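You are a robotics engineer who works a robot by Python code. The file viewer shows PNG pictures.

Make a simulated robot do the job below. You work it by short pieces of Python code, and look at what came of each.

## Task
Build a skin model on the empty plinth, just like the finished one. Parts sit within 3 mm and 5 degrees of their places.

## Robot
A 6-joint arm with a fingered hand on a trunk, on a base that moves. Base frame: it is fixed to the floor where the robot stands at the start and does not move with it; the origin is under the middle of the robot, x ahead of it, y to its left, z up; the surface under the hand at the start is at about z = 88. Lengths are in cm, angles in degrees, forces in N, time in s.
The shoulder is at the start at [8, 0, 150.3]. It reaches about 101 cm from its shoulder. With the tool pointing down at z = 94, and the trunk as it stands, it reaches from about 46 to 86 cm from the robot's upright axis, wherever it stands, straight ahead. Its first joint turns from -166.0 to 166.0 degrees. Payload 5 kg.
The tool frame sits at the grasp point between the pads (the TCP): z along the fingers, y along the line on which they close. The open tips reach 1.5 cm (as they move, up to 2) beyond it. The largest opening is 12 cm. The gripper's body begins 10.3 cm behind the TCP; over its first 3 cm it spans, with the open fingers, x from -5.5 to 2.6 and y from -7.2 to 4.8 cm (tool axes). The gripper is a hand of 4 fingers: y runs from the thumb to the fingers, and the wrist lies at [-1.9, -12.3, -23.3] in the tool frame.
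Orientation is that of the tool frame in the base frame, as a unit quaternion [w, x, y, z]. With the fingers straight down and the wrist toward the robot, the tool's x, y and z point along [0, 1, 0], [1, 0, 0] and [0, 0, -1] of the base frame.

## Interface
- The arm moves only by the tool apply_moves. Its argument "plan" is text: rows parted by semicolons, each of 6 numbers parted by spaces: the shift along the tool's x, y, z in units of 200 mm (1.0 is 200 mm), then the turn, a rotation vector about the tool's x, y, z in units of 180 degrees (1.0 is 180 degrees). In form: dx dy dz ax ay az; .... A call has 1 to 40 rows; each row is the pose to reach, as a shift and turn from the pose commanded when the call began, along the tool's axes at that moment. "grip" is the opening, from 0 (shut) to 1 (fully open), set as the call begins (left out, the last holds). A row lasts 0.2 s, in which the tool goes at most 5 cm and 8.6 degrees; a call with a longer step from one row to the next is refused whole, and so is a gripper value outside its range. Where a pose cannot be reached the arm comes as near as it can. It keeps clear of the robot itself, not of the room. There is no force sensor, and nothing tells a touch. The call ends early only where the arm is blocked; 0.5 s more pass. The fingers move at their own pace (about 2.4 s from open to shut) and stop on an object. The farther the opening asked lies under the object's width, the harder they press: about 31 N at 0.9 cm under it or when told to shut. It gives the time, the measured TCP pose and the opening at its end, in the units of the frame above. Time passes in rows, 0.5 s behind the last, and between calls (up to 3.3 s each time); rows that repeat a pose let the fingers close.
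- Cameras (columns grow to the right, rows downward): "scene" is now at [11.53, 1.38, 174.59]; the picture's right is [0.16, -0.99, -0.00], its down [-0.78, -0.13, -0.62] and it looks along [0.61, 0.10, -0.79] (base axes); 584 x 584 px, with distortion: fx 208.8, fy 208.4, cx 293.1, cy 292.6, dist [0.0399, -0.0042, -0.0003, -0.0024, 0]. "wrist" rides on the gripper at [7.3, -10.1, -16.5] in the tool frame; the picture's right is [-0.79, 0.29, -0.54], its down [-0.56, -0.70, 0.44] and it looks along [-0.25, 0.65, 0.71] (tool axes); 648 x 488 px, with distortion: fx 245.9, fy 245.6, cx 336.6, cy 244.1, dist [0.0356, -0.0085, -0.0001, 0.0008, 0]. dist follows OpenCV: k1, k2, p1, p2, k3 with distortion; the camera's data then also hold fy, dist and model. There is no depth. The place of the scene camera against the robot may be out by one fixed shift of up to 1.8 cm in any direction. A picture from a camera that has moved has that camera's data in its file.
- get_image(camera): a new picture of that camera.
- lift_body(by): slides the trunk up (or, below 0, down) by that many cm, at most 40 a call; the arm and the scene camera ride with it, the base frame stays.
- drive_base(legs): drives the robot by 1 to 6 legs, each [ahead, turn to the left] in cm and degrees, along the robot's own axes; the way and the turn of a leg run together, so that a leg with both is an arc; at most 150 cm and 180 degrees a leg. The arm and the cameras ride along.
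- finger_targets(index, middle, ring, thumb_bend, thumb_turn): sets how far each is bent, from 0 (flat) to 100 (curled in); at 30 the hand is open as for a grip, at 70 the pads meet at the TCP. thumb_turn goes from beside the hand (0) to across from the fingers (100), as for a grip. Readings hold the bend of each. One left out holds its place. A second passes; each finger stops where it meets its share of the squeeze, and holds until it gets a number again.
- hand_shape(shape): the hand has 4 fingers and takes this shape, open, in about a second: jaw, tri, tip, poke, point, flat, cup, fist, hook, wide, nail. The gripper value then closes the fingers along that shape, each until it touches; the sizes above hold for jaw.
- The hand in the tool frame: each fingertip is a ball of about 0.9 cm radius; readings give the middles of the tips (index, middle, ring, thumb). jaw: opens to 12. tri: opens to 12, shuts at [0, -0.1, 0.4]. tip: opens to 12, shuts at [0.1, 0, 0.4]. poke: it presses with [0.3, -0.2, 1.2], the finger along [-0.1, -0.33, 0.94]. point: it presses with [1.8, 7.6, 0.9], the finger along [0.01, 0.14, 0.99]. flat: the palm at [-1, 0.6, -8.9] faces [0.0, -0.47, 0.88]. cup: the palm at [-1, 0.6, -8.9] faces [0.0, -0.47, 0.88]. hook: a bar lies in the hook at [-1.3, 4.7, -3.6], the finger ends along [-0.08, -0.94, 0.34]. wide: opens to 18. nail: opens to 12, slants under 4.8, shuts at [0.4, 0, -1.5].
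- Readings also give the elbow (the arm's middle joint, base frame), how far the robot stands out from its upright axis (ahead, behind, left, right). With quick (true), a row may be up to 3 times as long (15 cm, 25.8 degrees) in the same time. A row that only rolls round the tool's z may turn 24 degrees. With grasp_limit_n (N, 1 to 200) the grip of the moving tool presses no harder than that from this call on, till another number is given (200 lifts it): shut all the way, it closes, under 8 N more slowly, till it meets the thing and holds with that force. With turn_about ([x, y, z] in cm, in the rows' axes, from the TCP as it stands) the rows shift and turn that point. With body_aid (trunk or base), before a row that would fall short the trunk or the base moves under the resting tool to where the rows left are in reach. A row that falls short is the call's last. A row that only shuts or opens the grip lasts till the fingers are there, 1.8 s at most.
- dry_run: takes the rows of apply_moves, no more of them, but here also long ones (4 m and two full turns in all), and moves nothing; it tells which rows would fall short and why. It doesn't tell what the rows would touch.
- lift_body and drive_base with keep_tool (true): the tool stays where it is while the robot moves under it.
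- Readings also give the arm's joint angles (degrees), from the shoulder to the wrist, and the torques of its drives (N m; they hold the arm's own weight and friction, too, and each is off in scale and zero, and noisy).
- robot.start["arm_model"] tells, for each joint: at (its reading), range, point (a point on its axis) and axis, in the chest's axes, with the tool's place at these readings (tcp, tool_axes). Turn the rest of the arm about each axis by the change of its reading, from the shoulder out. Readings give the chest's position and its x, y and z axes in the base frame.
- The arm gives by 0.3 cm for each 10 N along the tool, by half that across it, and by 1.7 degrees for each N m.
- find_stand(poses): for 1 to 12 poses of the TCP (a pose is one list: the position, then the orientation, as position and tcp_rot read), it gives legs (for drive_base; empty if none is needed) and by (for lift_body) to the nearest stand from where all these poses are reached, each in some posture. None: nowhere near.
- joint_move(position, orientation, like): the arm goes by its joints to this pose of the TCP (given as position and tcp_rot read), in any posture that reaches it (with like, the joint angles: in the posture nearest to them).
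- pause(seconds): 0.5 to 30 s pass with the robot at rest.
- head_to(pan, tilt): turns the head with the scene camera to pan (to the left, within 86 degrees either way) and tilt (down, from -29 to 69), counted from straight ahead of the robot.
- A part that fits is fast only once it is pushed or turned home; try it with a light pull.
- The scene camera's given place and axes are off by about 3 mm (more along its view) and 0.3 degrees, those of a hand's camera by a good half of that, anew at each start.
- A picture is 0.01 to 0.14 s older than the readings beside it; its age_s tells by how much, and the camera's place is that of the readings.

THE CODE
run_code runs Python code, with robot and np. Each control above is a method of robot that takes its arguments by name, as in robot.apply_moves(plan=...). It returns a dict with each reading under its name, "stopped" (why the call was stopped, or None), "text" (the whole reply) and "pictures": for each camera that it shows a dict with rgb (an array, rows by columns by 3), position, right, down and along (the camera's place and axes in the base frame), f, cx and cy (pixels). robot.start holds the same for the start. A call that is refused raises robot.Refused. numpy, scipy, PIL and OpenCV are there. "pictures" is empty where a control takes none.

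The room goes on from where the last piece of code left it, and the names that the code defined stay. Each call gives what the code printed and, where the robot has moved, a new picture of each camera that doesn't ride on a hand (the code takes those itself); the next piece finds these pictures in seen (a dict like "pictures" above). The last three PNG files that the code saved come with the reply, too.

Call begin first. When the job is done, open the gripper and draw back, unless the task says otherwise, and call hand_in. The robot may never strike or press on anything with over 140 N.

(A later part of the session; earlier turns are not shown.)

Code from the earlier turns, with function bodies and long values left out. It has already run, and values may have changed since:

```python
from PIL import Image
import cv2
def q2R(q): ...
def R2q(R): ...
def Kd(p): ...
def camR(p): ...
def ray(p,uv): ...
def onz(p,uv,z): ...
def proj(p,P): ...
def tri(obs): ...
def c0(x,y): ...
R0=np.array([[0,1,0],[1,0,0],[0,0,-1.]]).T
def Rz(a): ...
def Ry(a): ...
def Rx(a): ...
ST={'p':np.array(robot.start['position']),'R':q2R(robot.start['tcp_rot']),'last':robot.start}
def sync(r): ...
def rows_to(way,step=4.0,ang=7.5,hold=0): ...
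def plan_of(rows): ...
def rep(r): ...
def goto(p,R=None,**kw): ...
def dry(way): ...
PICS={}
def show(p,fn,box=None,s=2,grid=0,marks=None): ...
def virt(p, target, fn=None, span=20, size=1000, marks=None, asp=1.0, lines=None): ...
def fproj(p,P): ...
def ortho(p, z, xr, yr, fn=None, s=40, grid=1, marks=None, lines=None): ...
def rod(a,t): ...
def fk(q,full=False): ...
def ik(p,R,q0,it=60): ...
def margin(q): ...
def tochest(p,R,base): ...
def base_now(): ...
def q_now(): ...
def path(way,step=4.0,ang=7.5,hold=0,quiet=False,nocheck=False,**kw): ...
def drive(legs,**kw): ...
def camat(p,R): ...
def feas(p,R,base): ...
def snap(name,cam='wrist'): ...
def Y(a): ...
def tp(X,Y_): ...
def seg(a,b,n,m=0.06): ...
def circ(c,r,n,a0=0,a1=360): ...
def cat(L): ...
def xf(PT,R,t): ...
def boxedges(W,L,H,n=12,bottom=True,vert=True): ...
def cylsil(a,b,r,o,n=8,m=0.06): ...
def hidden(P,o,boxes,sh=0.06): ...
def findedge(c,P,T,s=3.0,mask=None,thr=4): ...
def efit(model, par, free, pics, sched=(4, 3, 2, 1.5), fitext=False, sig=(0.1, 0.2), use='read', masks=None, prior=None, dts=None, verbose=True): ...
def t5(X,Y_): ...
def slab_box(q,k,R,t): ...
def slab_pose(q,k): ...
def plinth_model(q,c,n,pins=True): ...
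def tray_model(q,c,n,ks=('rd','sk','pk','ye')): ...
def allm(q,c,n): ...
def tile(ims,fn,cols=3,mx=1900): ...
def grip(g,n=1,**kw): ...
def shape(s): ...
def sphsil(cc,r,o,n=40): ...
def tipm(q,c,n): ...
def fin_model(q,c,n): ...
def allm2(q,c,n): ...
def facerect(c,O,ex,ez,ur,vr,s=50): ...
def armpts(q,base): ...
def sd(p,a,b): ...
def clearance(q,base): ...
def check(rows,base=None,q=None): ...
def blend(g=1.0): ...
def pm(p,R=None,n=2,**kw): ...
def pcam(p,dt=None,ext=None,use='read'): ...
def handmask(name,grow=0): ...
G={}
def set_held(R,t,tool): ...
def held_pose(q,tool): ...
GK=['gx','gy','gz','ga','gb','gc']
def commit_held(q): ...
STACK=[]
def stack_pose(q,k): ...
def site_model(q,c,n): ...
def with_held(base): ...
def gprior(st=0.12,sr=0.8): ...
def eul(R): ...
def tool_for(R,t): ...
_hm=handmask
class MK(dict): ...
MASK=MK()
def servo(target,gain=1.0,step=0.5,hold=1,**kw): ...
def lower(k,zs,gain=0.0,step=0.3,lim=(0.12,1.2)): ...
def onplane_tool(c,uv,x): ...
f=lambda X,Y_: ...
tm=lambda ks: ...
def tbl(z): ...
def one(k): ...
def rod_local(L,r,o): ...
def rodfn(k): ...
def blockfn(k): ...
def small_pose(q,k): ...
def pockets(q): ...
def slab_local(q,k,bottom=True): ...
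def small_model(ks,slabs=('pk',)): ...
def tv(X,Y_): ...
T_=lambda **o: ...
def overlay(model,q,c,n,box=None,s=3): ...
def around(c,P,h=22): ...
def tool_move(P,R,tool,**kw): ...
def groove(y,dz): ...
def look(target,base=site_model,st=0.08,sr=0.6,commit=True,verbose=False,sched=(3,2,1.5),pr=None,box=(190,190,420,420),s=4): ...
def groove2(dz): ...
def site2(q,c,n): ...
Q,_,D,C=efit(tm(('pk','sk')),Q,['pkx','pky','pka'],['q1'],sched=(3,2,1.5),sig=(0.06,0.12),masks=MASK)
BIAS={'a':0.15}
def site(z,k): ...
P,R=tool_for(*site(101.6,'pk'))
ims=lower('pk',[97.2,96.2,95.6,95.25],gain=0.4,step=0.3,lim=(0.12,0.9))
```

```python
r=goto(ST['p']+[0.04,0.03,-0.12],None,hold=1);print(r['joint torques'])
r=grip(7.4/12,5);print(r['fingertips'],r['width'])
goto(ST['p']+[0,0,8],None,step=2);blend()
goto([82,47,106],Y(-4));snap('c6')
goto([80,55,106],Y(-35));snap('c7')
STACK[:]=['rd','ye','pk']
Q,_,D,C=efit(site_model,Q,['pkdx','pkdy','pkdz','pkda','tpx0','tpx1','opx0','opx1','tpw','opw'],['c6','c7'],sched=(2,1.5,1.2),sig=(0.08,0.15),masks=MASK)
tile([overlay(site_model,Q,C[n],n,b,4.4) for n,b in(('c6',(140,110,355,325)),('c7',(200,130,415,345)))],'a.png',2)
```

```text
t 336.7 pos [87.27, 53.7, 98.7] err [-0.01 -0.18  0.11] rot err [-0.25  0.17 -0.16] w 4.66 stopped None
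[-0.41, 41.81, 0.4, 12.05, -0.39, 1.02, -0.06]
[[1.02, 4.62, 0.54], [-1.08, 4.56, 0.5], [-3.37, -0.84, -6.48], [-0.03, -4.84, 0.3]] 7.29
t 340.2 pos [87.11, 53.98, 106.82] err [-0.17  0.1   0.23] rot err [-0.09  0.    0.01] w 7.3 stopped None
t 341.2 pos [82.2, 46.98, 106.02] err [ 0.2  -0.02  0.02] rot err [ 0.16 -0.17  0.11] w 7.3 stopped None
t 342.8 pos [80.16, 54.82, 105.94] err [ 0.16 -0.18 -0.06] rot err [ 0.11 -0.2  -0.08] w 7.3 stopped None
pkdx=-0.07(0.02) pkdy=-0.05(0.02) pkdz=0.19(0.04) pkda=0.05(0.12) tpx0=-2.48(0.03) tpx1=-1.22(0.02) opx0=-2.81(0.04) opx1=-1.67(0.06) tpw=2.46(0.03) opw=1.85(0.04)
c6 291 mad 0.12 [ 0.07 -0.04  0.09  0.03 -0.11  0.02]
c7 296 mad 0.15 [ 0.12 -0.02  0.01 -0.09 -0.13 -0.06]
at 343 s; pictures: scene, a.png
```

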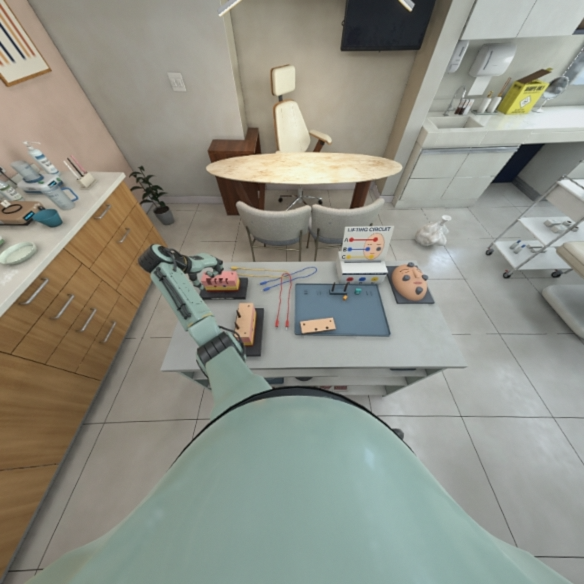

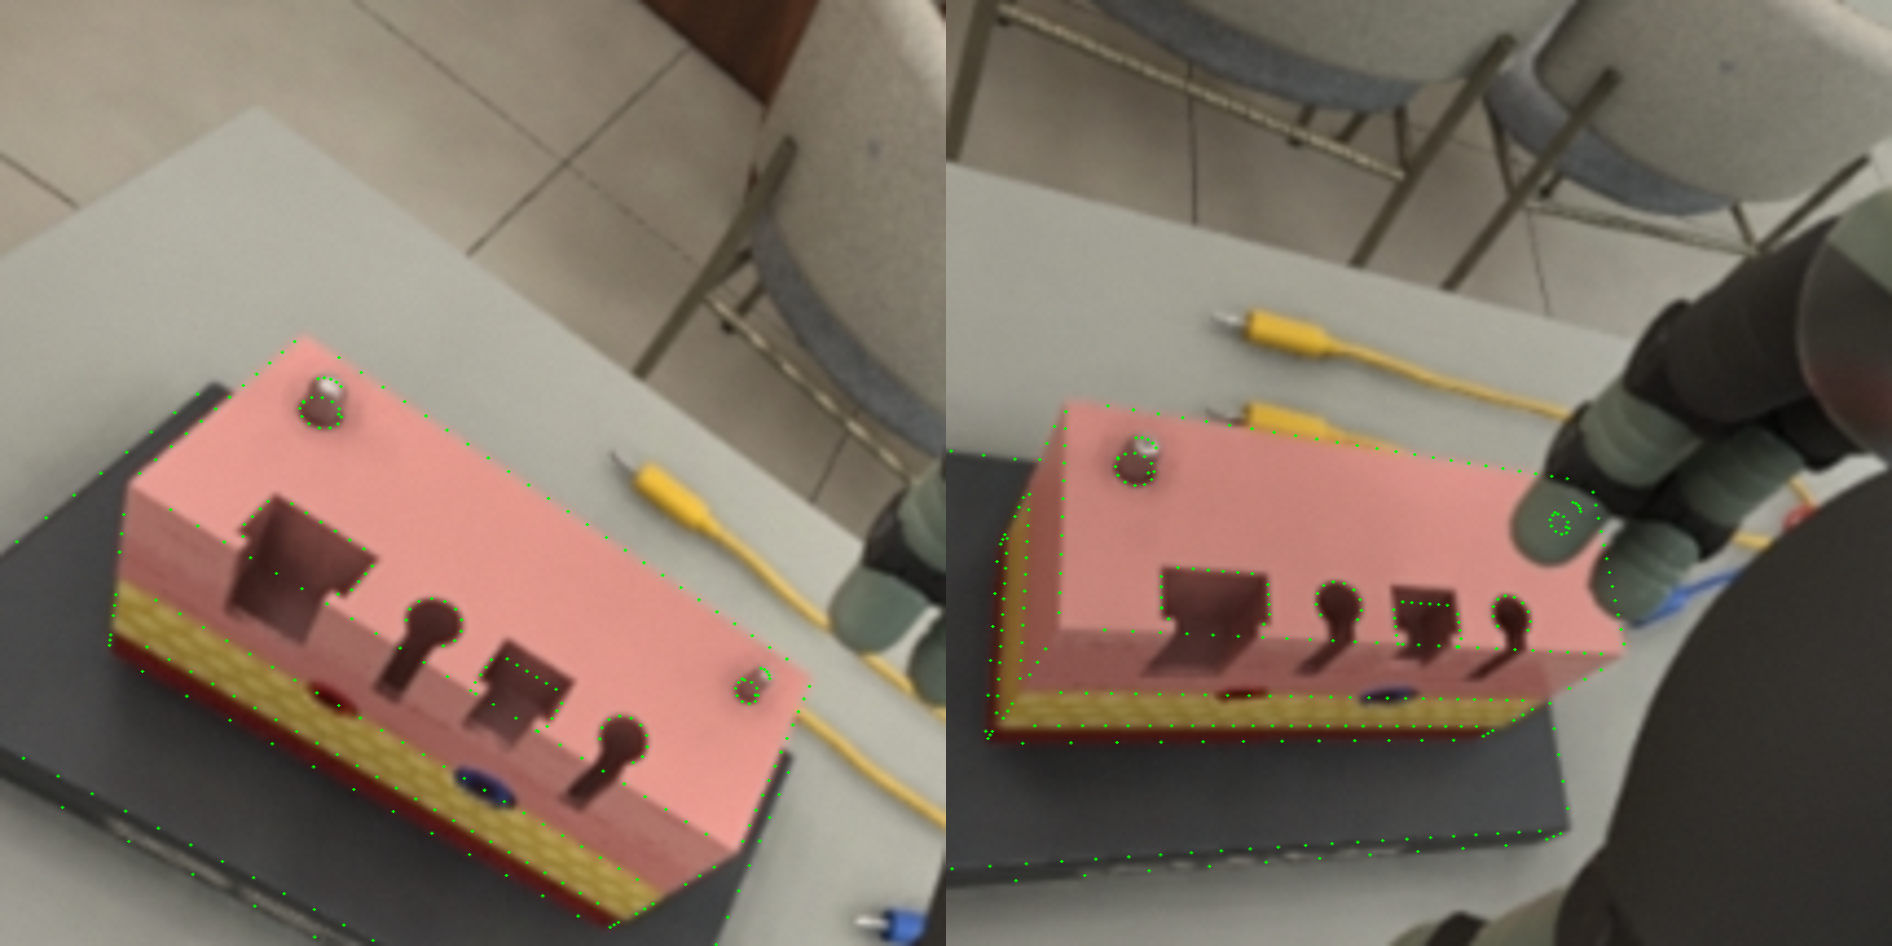

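```python
Q.update(tpx0=-2.5,opx0=-2.5,tpx1=-1.22,opx1=-1.22,tpw=2.48,opw=1.87)
path([([84,46,112],Y(-4)),([80,25,111],None),([72,-8,104],None)]);blend()
shape('tip');r=grip(2.4/12,4,grasp_limit_n=15);print(r['fingertips'],r['width'])
goto([71,-14,97],Y(-4));snap('g1')
goto([70,-11,97],Y(25));snap('g2')
goto([72,-8,98],Y(-50));snap('g3')
Q.update(ogx=76.59,ogy=-4.9,oga=38,ogW=1.12,ogL=1.7,ogH=1.97)
mdl=small_model(['tg','og'],slabs=('sk',))
_b=blockfn
def blockfn(k):
    def f(q,c,R,t):
        W,L,H=q[k+'W'],q[k+'L'],q[k+'H'];cs=[(W/2,L/2),(W/2,-L/2),(-W/2,-L/2),(-W/2,L/2)];E=[]
        for i in range(4):
            a,b=cs[i],cs[(i+1)%4];n=6 if i%2==0 else 4
            E+=[seg((*a,0),(*b,0),n,.18),seg((*a,-H),(*b,-H),n-1,.2),seg((*a,0),(*a,-H),6,.15)]
        return xf(cat(E),R,t),[(R,t,[-W/2+.03-.06,-L/2+.03-.06,-H+.03-.06],[W/2-.03+.06,L/2-.03+.06,.03])]
    return f
def blockfn(k):
    def f(q,c,R,t):
        W,L,H=q[k+'W'],q[k+'L'],q[k+'H'];cs=[(W/2,L/2),(W/2,-L/2),(-W/2,-L/2),(-W/2,L/2)];E=[]
        for i in range(4):
            a,b=cs[i],cs[(i+1)%4];n=6 if i%2==0 else 4
            E+=[seg((*a,0),(*b,0),n,.18),seg((*a,-H),(*b,-H),n-1,.2),seg((*a,0),(*a,-H),6,.15)]
        return xf(cat(E),R,t),[(R,t,[-W/2-.04,-L/2-.04,-H-.04],[W/2+.04,L/2+.04,.04])]
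    return f
Q,_,D,C=efit(mdl,Q,[k+s for k in('tg','og') for s in'xyaWLH'],['g1','g2','g3','v2','v4'],sched=(2,1.5,1.2),sig=(0.06,0.12),masks=MASK)
ims=[]
for P in([76.6,-5,89.7],[79.5,-11.9,90.2]):
    for n in('g1','g2','g3','v2'): ims.append(overlay(mdl,Q,C[n],n,around(C[n],P,26),9))
tile(ims,'a.png',4)
show('g1','b.png',(280,170,440,350),6,grid=10)
```

```text
t 347.4 pos [72.07, -8.06, 103.88] err [ 0.07 -0.06 -0.12] rot err [ 0.07 -0.25  0.27] w 7.3 stopped None
[[0.05, 2.08, 0.48], [-1.1, -0.47, -5.44], [-3.31, -0.76, -6.5], [-0.03, -2.14, 0.46]] 2.25
t 352.7 pos [71.05, -14.04, 96.96] err [ 0.05 -0.04 -0.04] rot err [ 0.01  0.32 -0.3 ] w 2.25 stopped None
t 354.0 pos [70.05, -11.12, 97.11] err [ 0.05 -0.12  0.11] rot err [-0.01  0.41 -0.09] w 2.25 stopped None
t 356.4 pos [72.09, -7.95, 98.16] err [0.09 0.05 0.16] rot err [-0.08  0.22 -0.38] w 2.25 stopped None
tgx=79.49(0.03) tgy=-11.95(0.03) tga=-5.48(0.84) tgW=1.17(0.02) tgL=2.38(0.03) tgH=3.13(0.04) ogx=76.43(0.02) ogy=-4.96(0.02) oga=45.70(0.71) ogW=1.19(0.02) ogL=1.77(0.02) ogH=1.92(0.03)
g1 107 mad 0.16 [-0.01 -0.1   0.05 -0.05 -0.02  0.03]
g2 192 mad 0.13 [-0.   -0.04  0.05  0.06 -0.02  0.01]
g3 90 mad 0.15 [ 0.02 -0.03  0.01 -0.02 -0.02 -0.  ]
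v2 86 mad 0.11 [-0.05  0.02 -0.03  0.01  0.04  0.  ]
v4 128 mad 0.13 [ 0.01 -0.04 -0.03 -0.03  0.01  0.03]
at 356 s; pictures: scene, a.png, b.png
```

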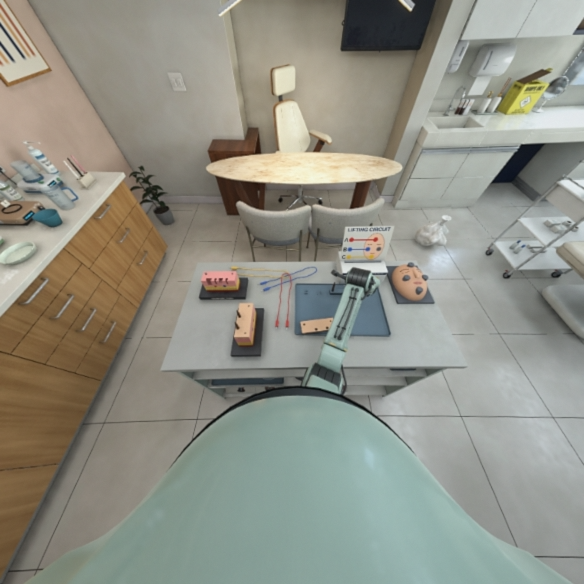

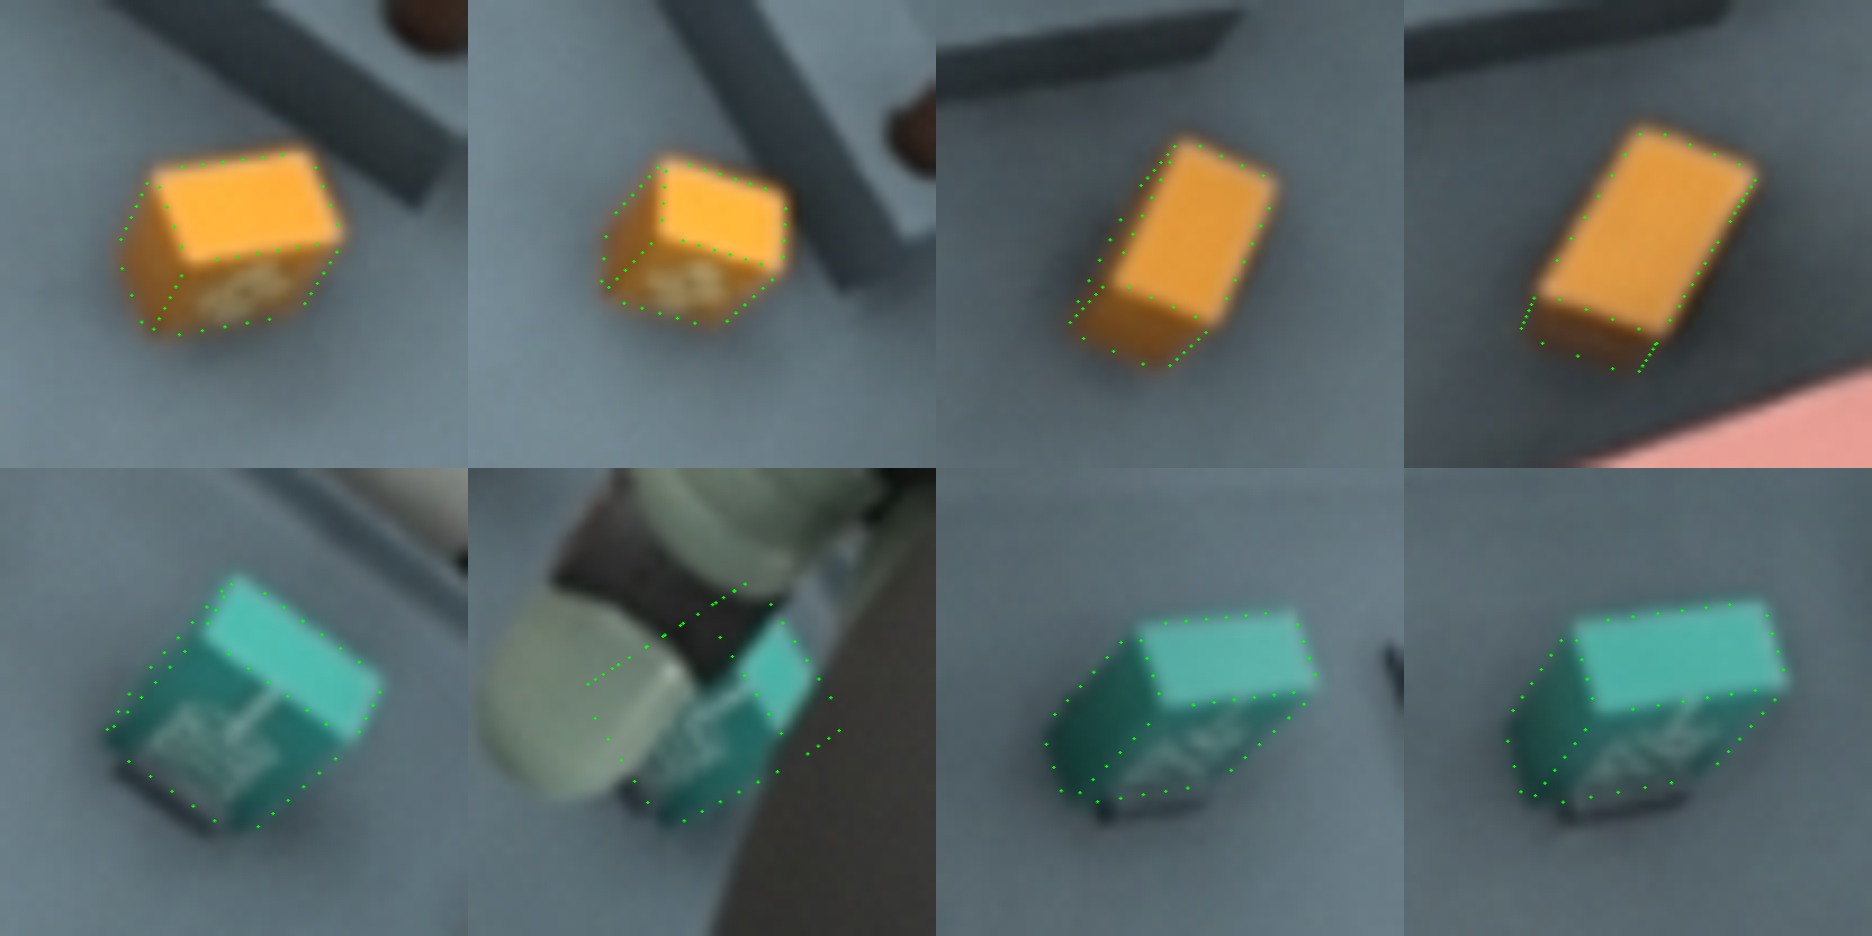

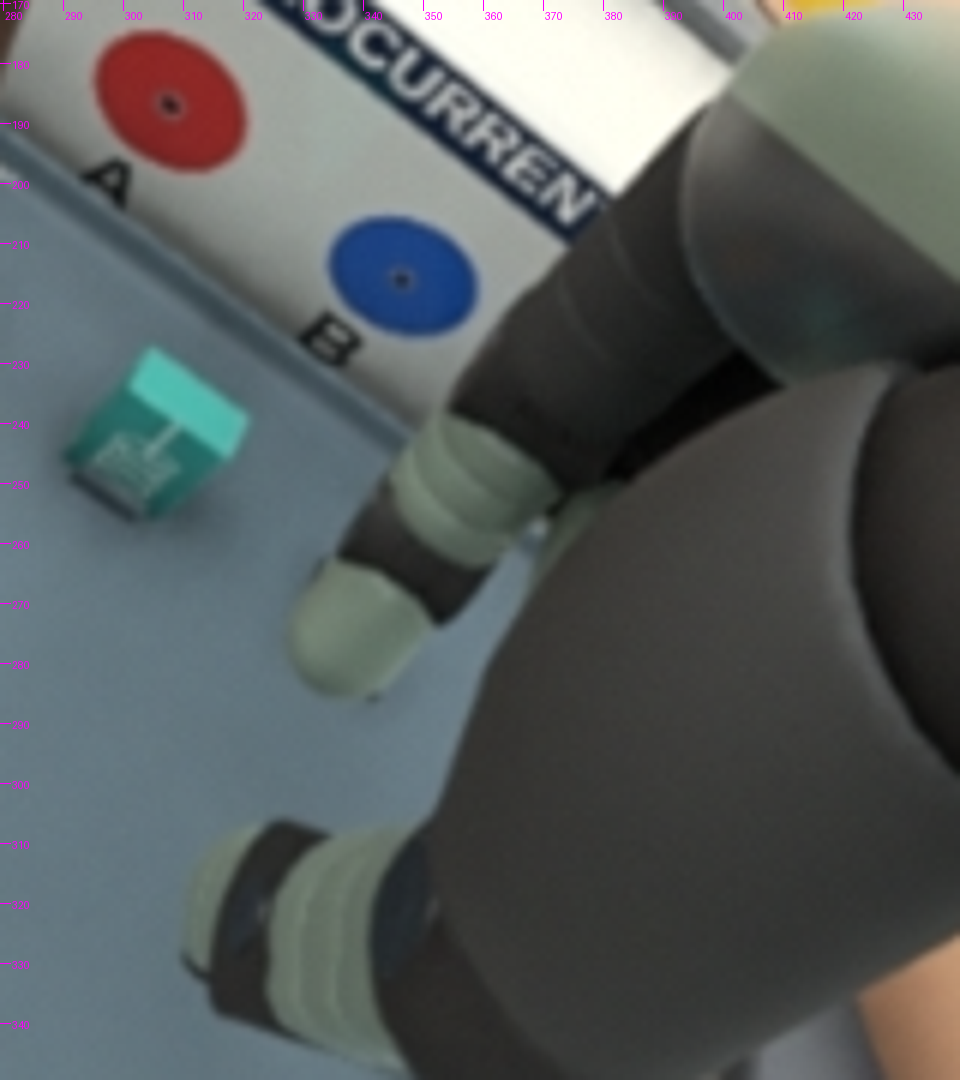

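```python
c=C['g1']
print(onplane_tool(c,[(337,275)],0.05),onplane_tool(c,[(349,261)],0.25),onplane_tool(c,[(368,235)],0.6),onplane_tool(c,[(368,235)],0.3))
tile([ortho(C[n],z,(x-2,x+2),(y-2,y+2),None,s=110,grid=1) for (x,y,z) in((79.5,-11.95,91.78),(76.43,-4.96,90.58)) for n in('g1','g3','v2','v4')],'a.png',4)
```

```text
[[0.05 2.5  0.65]] [[ 0.25  3.06 -1.23]] [[ 0.6   4.27 -3.81]] [[ 0.3   4.92 -3.24]]
at 356 s; pictures: a.png
```

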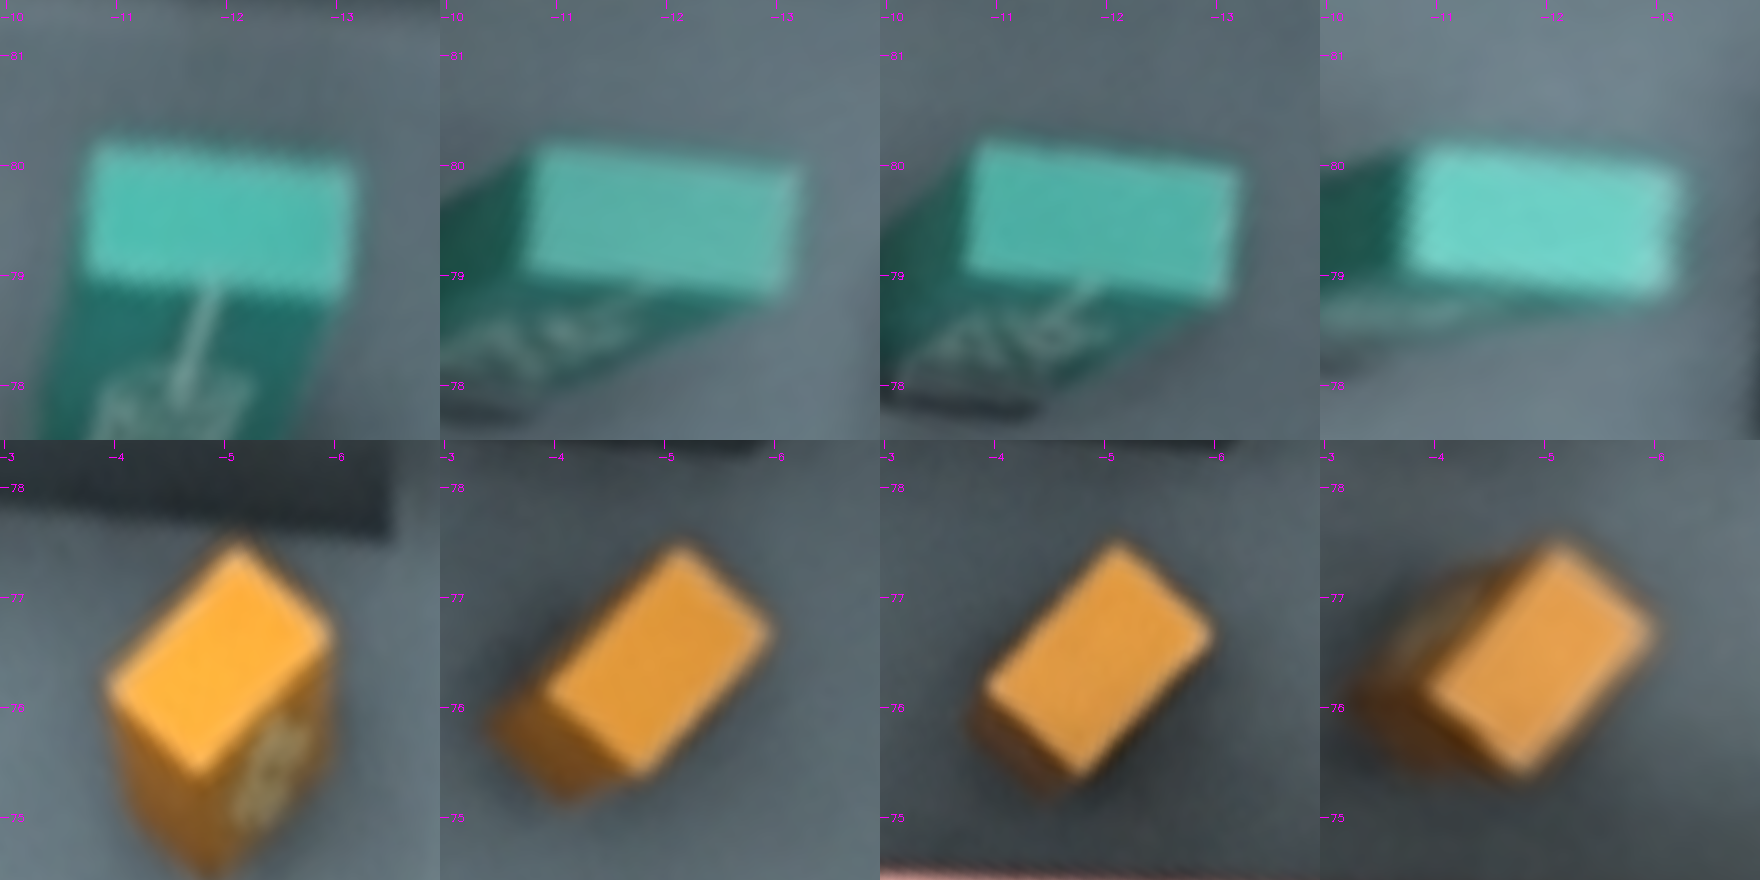

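```python
Q.update(oga=47.5)
R=Y(Q['tga']);Pc=np.array([Q['tgx'],Q['tgy'],0])-R@[0.02,0,0]
path([([73,-12,99],R),(Pc+[-0.2,0,98.5],None)]);blend();pm(Pc+[-0.05,0,94.2],R,step=1.0);snap('g4')
mdl=small_model(['tg','og'],slabs=('sk',))
q,_,D,C=efit(mdl,Q,[],['g4'],sched=(3,2,1.5),sig=(0.06,0.12),masks=MASK);print(C['g4']['tool'][0],Pc)
Image.fromarray(overlay(mdl,Q,C['g4'],'g4',(220,180,420,380),5)).save('a.png')
```

```text
t 358.5 pos [79.2, -12.0, 98.27] err [-0.09 -0.03 -0.23] rot err [-0.05  0.57 -0.36] w 2.25 stopped None
t 360.8 pos [79.46, -11.87, 94.25] err [0.02 0.1  0.05] rot err [-0.17 -0.15  0.05] w 2.25 stopped None

g4 80 mad 0.20 [-0.02 -0.11 -0.03 -0.03  0.01  0.03]
[ 79.47 -12.    94.22] [ 79.49 -11.97   0.  ]
at 361 s; pictures: scene, a.png
```

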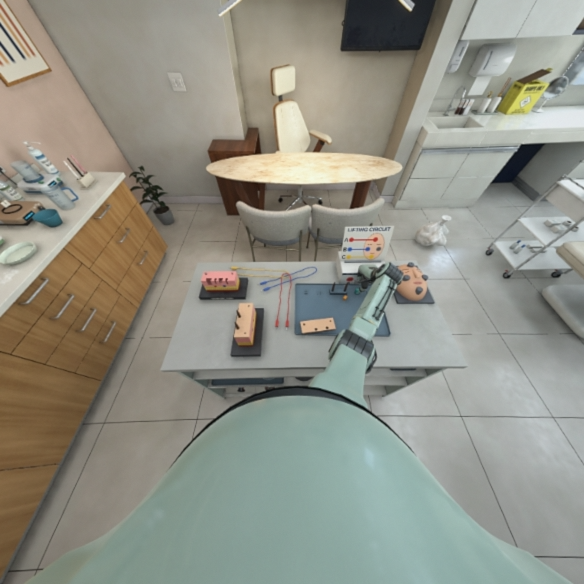

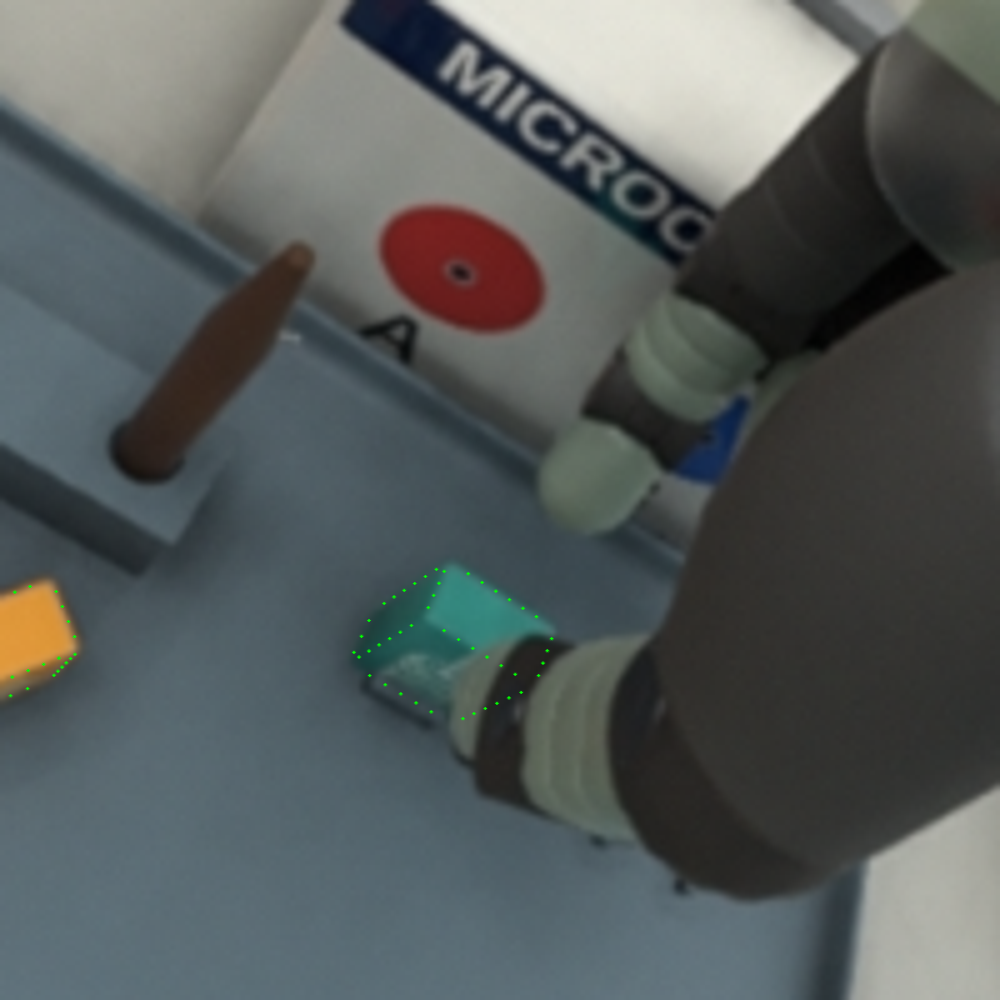

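```python
tool_move(Pc+[0,0,91.65],R,C['g4']['tool'],step=0.6,hold=1);snap('g5');print(ST['last']['fingertips'])
r=grip(0,8,grasp_limit_n=7);rep(r);print(r['fingertips']);snap('g6')
goto(ST['p']+[-0.1,0,2.5],None,step=0.6);snap('g7');print(ST['last']['fingertips'])
tile([show(n,None,(290,260,370,340),7.6) for n in('g5','g6','g7')],'a.png',3)
```

```text
t 362.2 pos [79.56, -11.98, 91.59] err [ 0.11 -0.04 -0.04] rot err [ 0.04 -0.13 -0.2 ] w 2.25 stopped None
[[0.05, 2.08, 0.48], [-1.1, -0.47, -5.44], [-3.31, -0.76, -6.5], [-0.03, -2.14, 0.46]]
t 364.8 pos [79.55, -11.97, 91.58] err [ 0.1  -0.03 -0.05] rot err [ 0.04 -0.13 -0.2 ] w 0.67 stopped None
[[0.25, 1.12, 0.51], [-1.07, -0.44, -6.89], [-3.33, -0.59, -7.74], [-0.02, -1.42, 0.28]]
t 366.2 pos [79.29, -12.18, 94.12] err [-0.06 -0.24 -0.01] rot err [ 0.04 -0.13 -0.2 ] w 0.67 stopped None
[[0.25, 1.12, 0.51], [-1.07, -0.44, -6.89], [-3.33, -0.59, -7.74], [-0.02, -1.42, 0.28]]
at 366 s; pictures: scene, a.png
```

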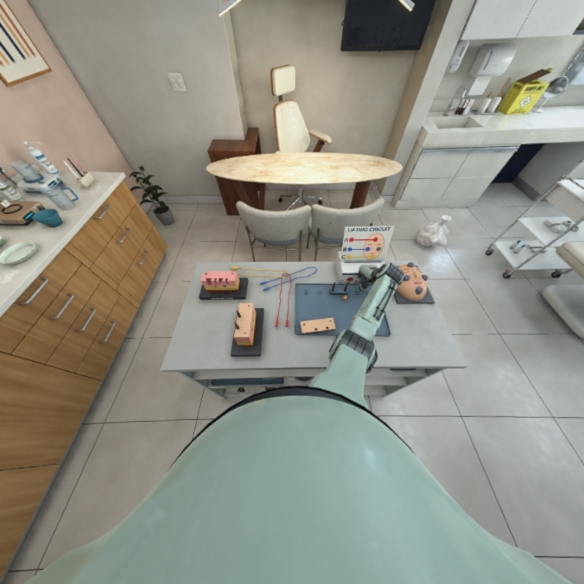

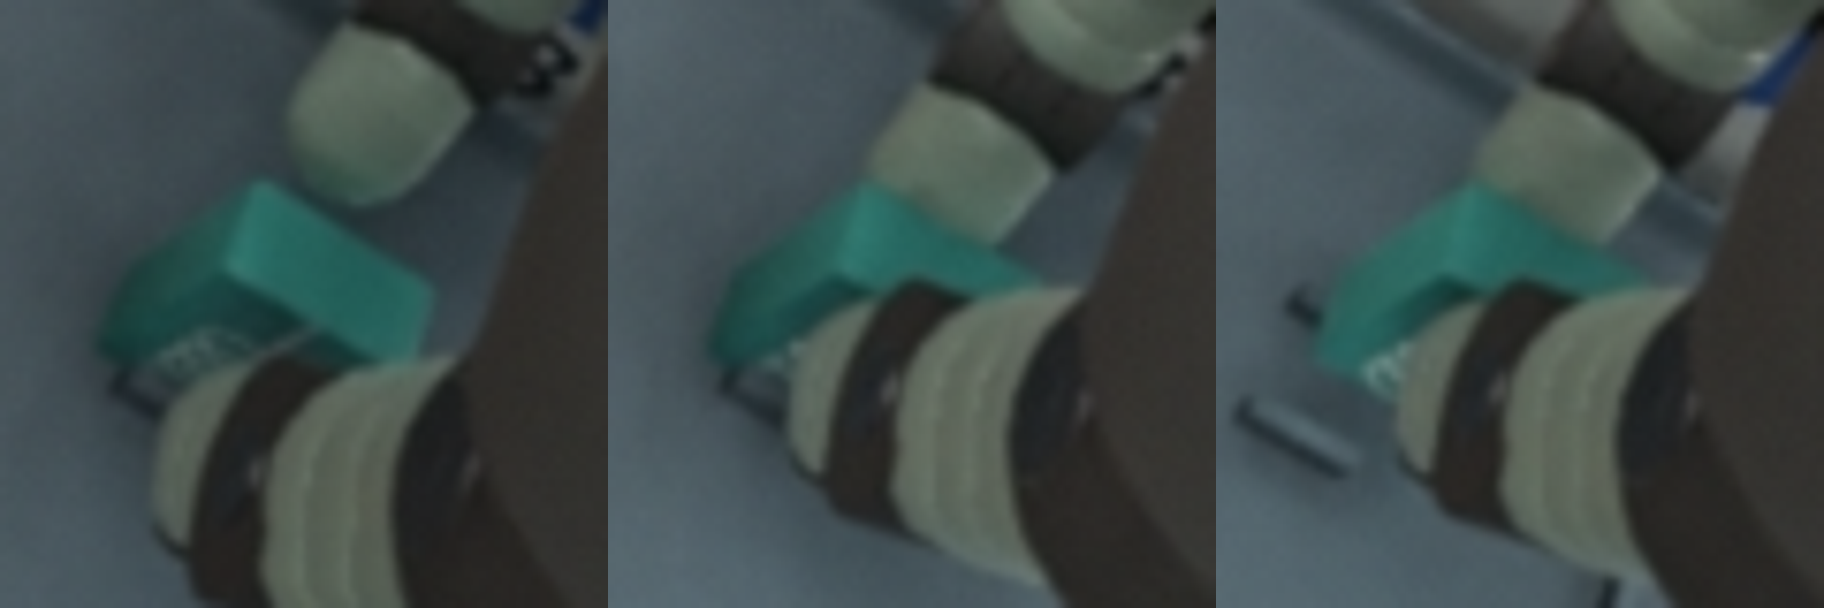

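```python
class MK(dict):
    def get(self,n,d=None):
        if n not in self:
            M=_hm(n,0);h=cv2.cvtColor(PICS[n]['rgb'],cv2.COLOR_RGB2HSV)
            sat=(((h[...,1]>60)&(h[...,2]>110))|((h[...,1]>100)&(h[...,2]>55))).astype(np.uint8);sat=cv2.morphologyEx(sat,cv2.MORPH_OPEN,np.ones((3,3),np.uint8))
            M[cv2.erode(sat,np.ones((2,2),np.uint8))>0]=0;self[n]=M
        return self[n]
MASK=MK()
_,_,D,C=efit(mdl,Q,[],['g5'],sched=(2,1.5),sig=(0.06,0.12),masks=MASK)
G['k']='tg';G['fn']=blockfn('tg');set_held(*small_pose(Q,'tg'),C['g5']['tool']);print(G['t'],eul(R0@G['R']))
prg=dict(gx=(0,.06),gy=(0,.04),gz=(0,.04),ga=(0,1.5),gb=(0,2),gc=(0,2))
q,_,_,C7=efit(with_held(None),Q,GK,['g7'],sched=(2,1.5),sig=None,masks=MASK,prior=prg)
ims=[overlay(with_held(None),Q,C['g5'],'g5',(290,260,370,340),7.6),overlay(with_held(None),q,C7['g7'],'g7',(290,260,370,340),7.6)]
commit_held(q);print(G['t'],eul(R0@G['R']))
def pocket(k,dz): # gland k with its bottom dz above the pink top
    R,t=stack_pose(Q,'pk');p='tp' if k=='tg' else 'op'
    return R,t+R@[(Q[p+'x0']+Q[p+'x1'])/2,Q[p+'y'],dz+Q[k+'H']]
P,R=tool_for(*pocket('tg',1.0))
path([(ST['p']+[-1,0,6],None,2),([76,-10,107],None),([85,30,109],R),(P+[0,0,4],R)],step=3.5);blend();pm(P,R,step=1.5)
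prg2=dict(gx=(0,.03),gy=(0,.03),gz=(0,.02),ga=(0,.7),gb=(0,.7),gc=(0,1))
ims.append(look(pocket('tg',1.0),pr=prg2,box=(260,240,380,360),s=6,sched=(2,1.5),verbose=True))
tile(ims,'a.png',3)
```

```text
g5 83 mad 0.23 [-0.02 -0.01 -0.02  0.01  0.    0.01]
[ 0.06 -0.06 -0.19] [-0.27 -0.07  0.28]
gx=0.02(0.03) gy=-0.02(0.03) gz=0.01(0.04) ga=-0.55(0.91) gb=0.92(0.89) gc=0.75(1.60)
g7 32 mad 0.27 None
[ 0.04 -0.04 -0.2 ] [-0.82  0.86  1.03]
t 372.4 pos [86.0, 57.92, 107.63] err [ 0.29 -0.1   0.23] rot err [0.19 0.07 0.12] w 0.66 stopped None
t 374.5 pos [85.74, 57.95, 103.39] err [ 0.03 -0.07 -0.01] rot err [-0.46  0.1  -0.05] w 0.79 stopped None
gx=0.00(0.02) gy=0.00(0.02) gz=0.00(0.02) ga=-0.04(0.53) gb=0.40(0.55) gc=-0.16(0.84)
s45 219 mad 0.19 [ 0.02 -0.01  0.04  0.13 -0.1   0.  ]
s45 off [ 0.07 -0.06 -0.01] rot [-0.38  0.32 -0.19] | slip [ 0.    0.    0.   -0.04  0.4  -0.16] | dt [ 0.02 -0.01  0.04]
at 375 s; pictures: scene, a.png
```

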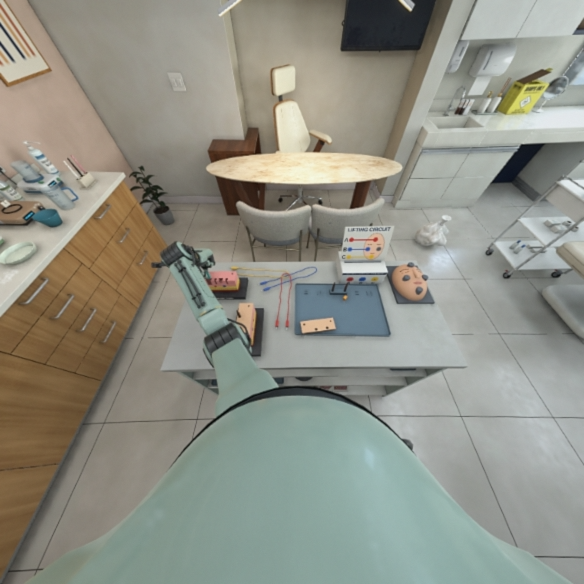

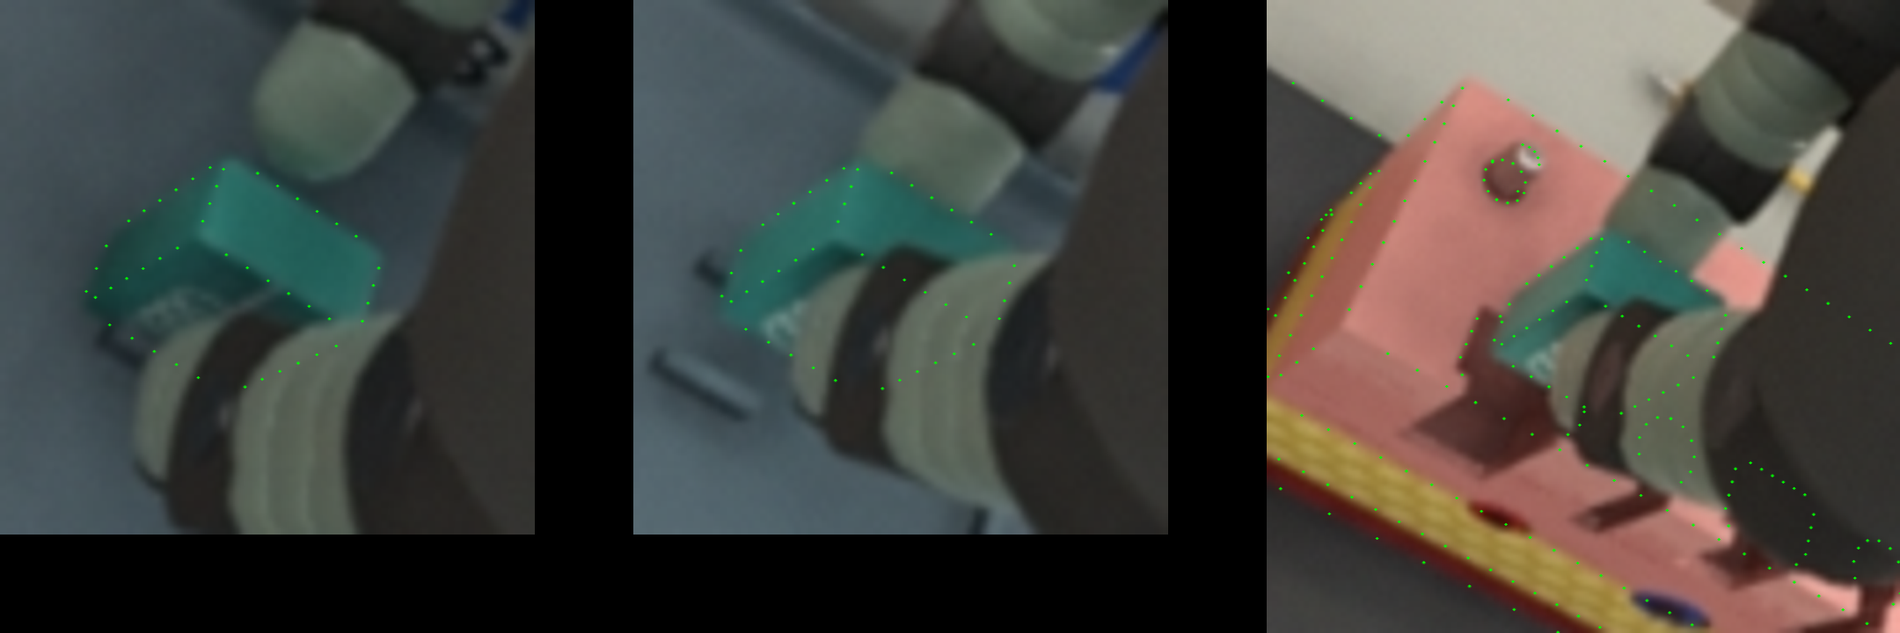

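```python
bx=(280,265,350,335)
servo(pocket('tg',0.3),step=0.3);i1=look(pocket('tg',0.3),pr=prg2,box=bx,s=13,sched=(2,1.5),commit=False)
servo(pocket('tg',0.15),0.7,step=0.3);i2=look(pocket('tg',0.15),pr=prg2,box=bx,s=13,sched=(2,1.5),commit=False)
tile([i1,i2],'a.png',2)
```

```text
t 375.4 pos [85.62, 58.06, 102.59] err [-0.02 -0.03 -0.12] rot err [-0.27 -0.15 -0.08] w 0.79 stopped None
s46 off [ 0.01 -0.03 -0.04] rot [-0.13 -0.02 -0.16] | slip [ 0.01 -0.    0.   -0.24  0.22 -0.  ] | dt [ 0.09 -0.02  0.03]
t 376.0 pos [85.63, 58.07, 102.56] err [-0.01 -0.03 -0.04] rot err [-0.2  -0.33 -0.19] w 0.79 stopped None
s47 off [ 0.01 -0.01  0.08] rot [-0.13 -0.   -0.17] | slip [ 0.01 -0.    0.   -0.25  0.22 -0.01] | dt [ 0.09 -0.02  0.03]
at 376 s; pictures: scene, a.png
```

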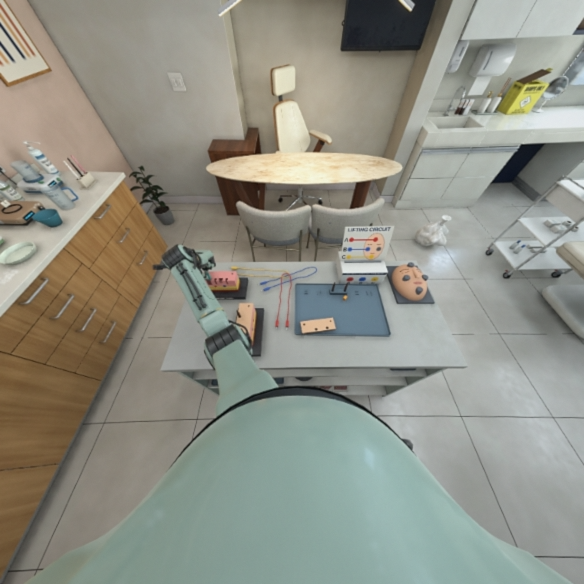

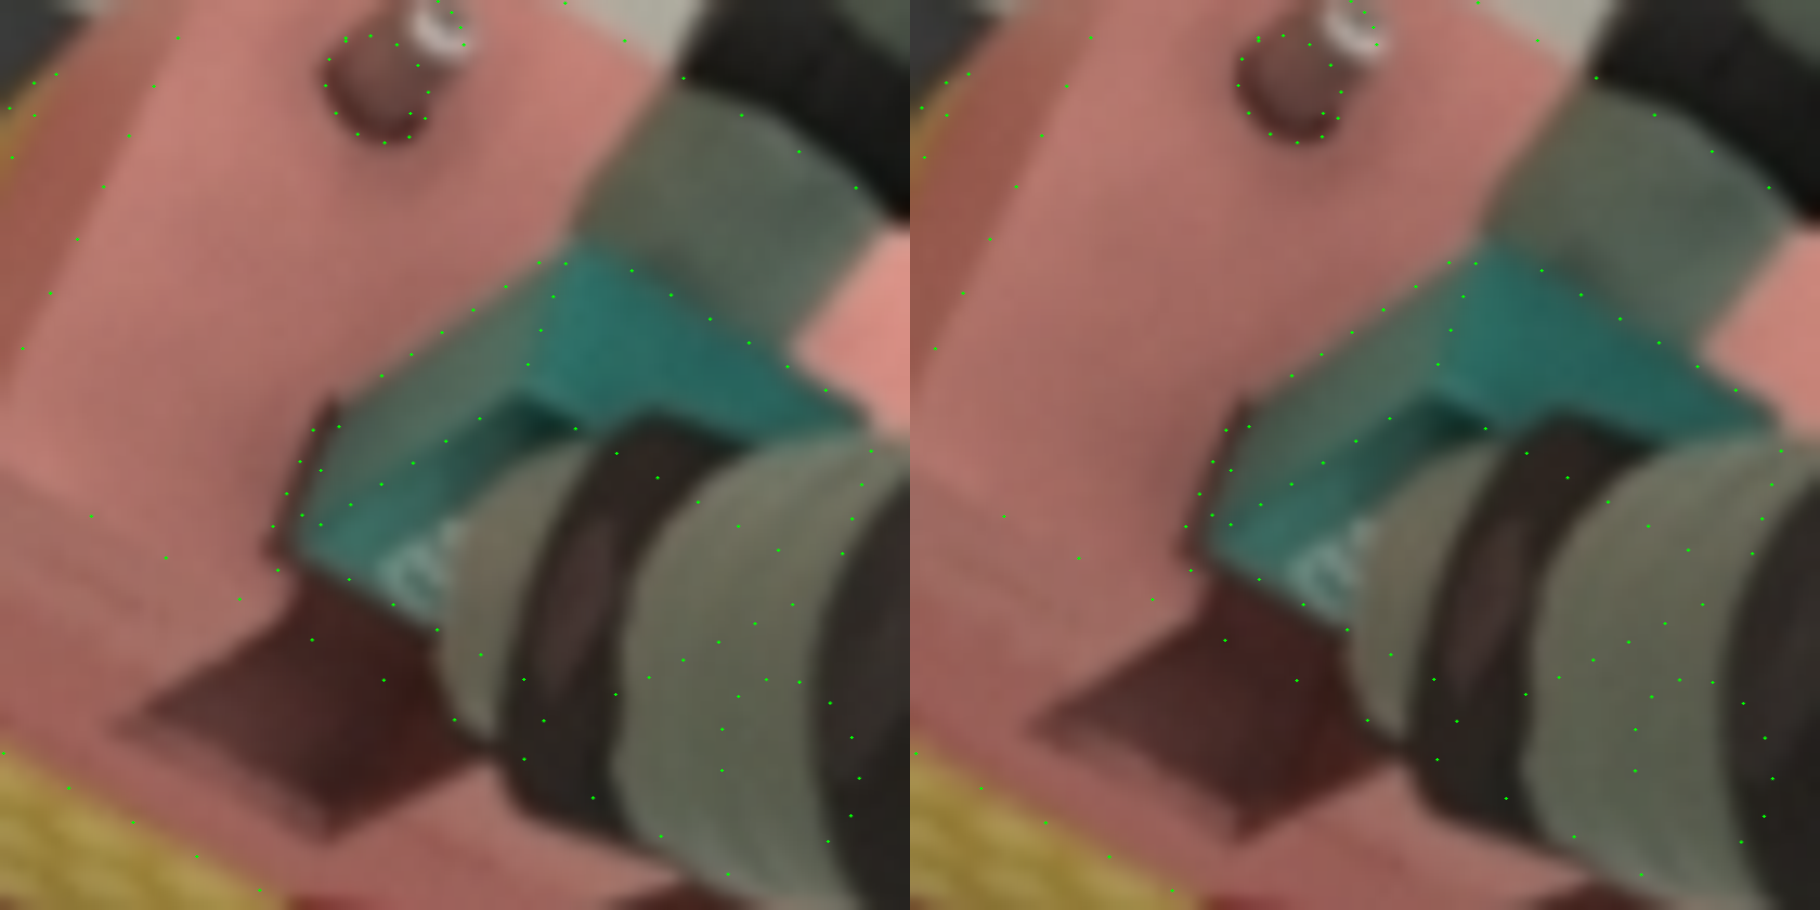

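```python
prg3=dict(gx=(0,.08),gy=(0,.08),gz=(0,.1),ga=(0,3),gb=(0,3),gc=(0,3))
ims=[]
for d in(-0.4,-0.35):
    r=goto(ST['p']+[0,0,d],None,step=0.2,hold=1);print(r['joint torques'],r['fingertips'][0],r['fingertips'][3])
    ims.append(look(pocket('tg',0),pr=prg3,box=bx,s=13,sched=(2,1.5),commit=False))
tile(ims,'a.png',2)
```

```text
t 376.7 pos [85.52, 58.01, 102.09] err [-0.12 -0.09 -0.11] rot err [-0.2  -0.33 -0.19] w 0.79 stopped None
[0.08, 39.72, 0.8, 11.83, -0.61, 1.02, -0.2] [0.25, 1.12, 0.51] [0.14, -1.41, 0.36]
s48 off [-0.02 -0.11 -0.25] rot [ 0.12 -0.21  0.36] | slip [0.03 0.02 0.   0.02 0.   0.51] | dt [ 0.13 -0.1   0.05]
t 377.8 pos [85.52, 57.9, 101.84] err [-0.12 -0.2  -0.01] rot err [-0.29 -0.4  -0.19] w 0.79 stopped None
[-0.68, 40.34, 0.91, 11.23, -0.58, 0.79, -0.14] [0.25, 1.12, 0.51] [0.14, -1.41, 0.36]
s49 off [-0.06 -0.16 -0.53] rot [ 0.91 -0.5  -1.06] | slip [ 0.02  0.01  0.02  0.78 -0.19 -0.9 ] | dt [ 0.09 -0.05 -0.02]
at 378 s; pictures: scene, a.png
```

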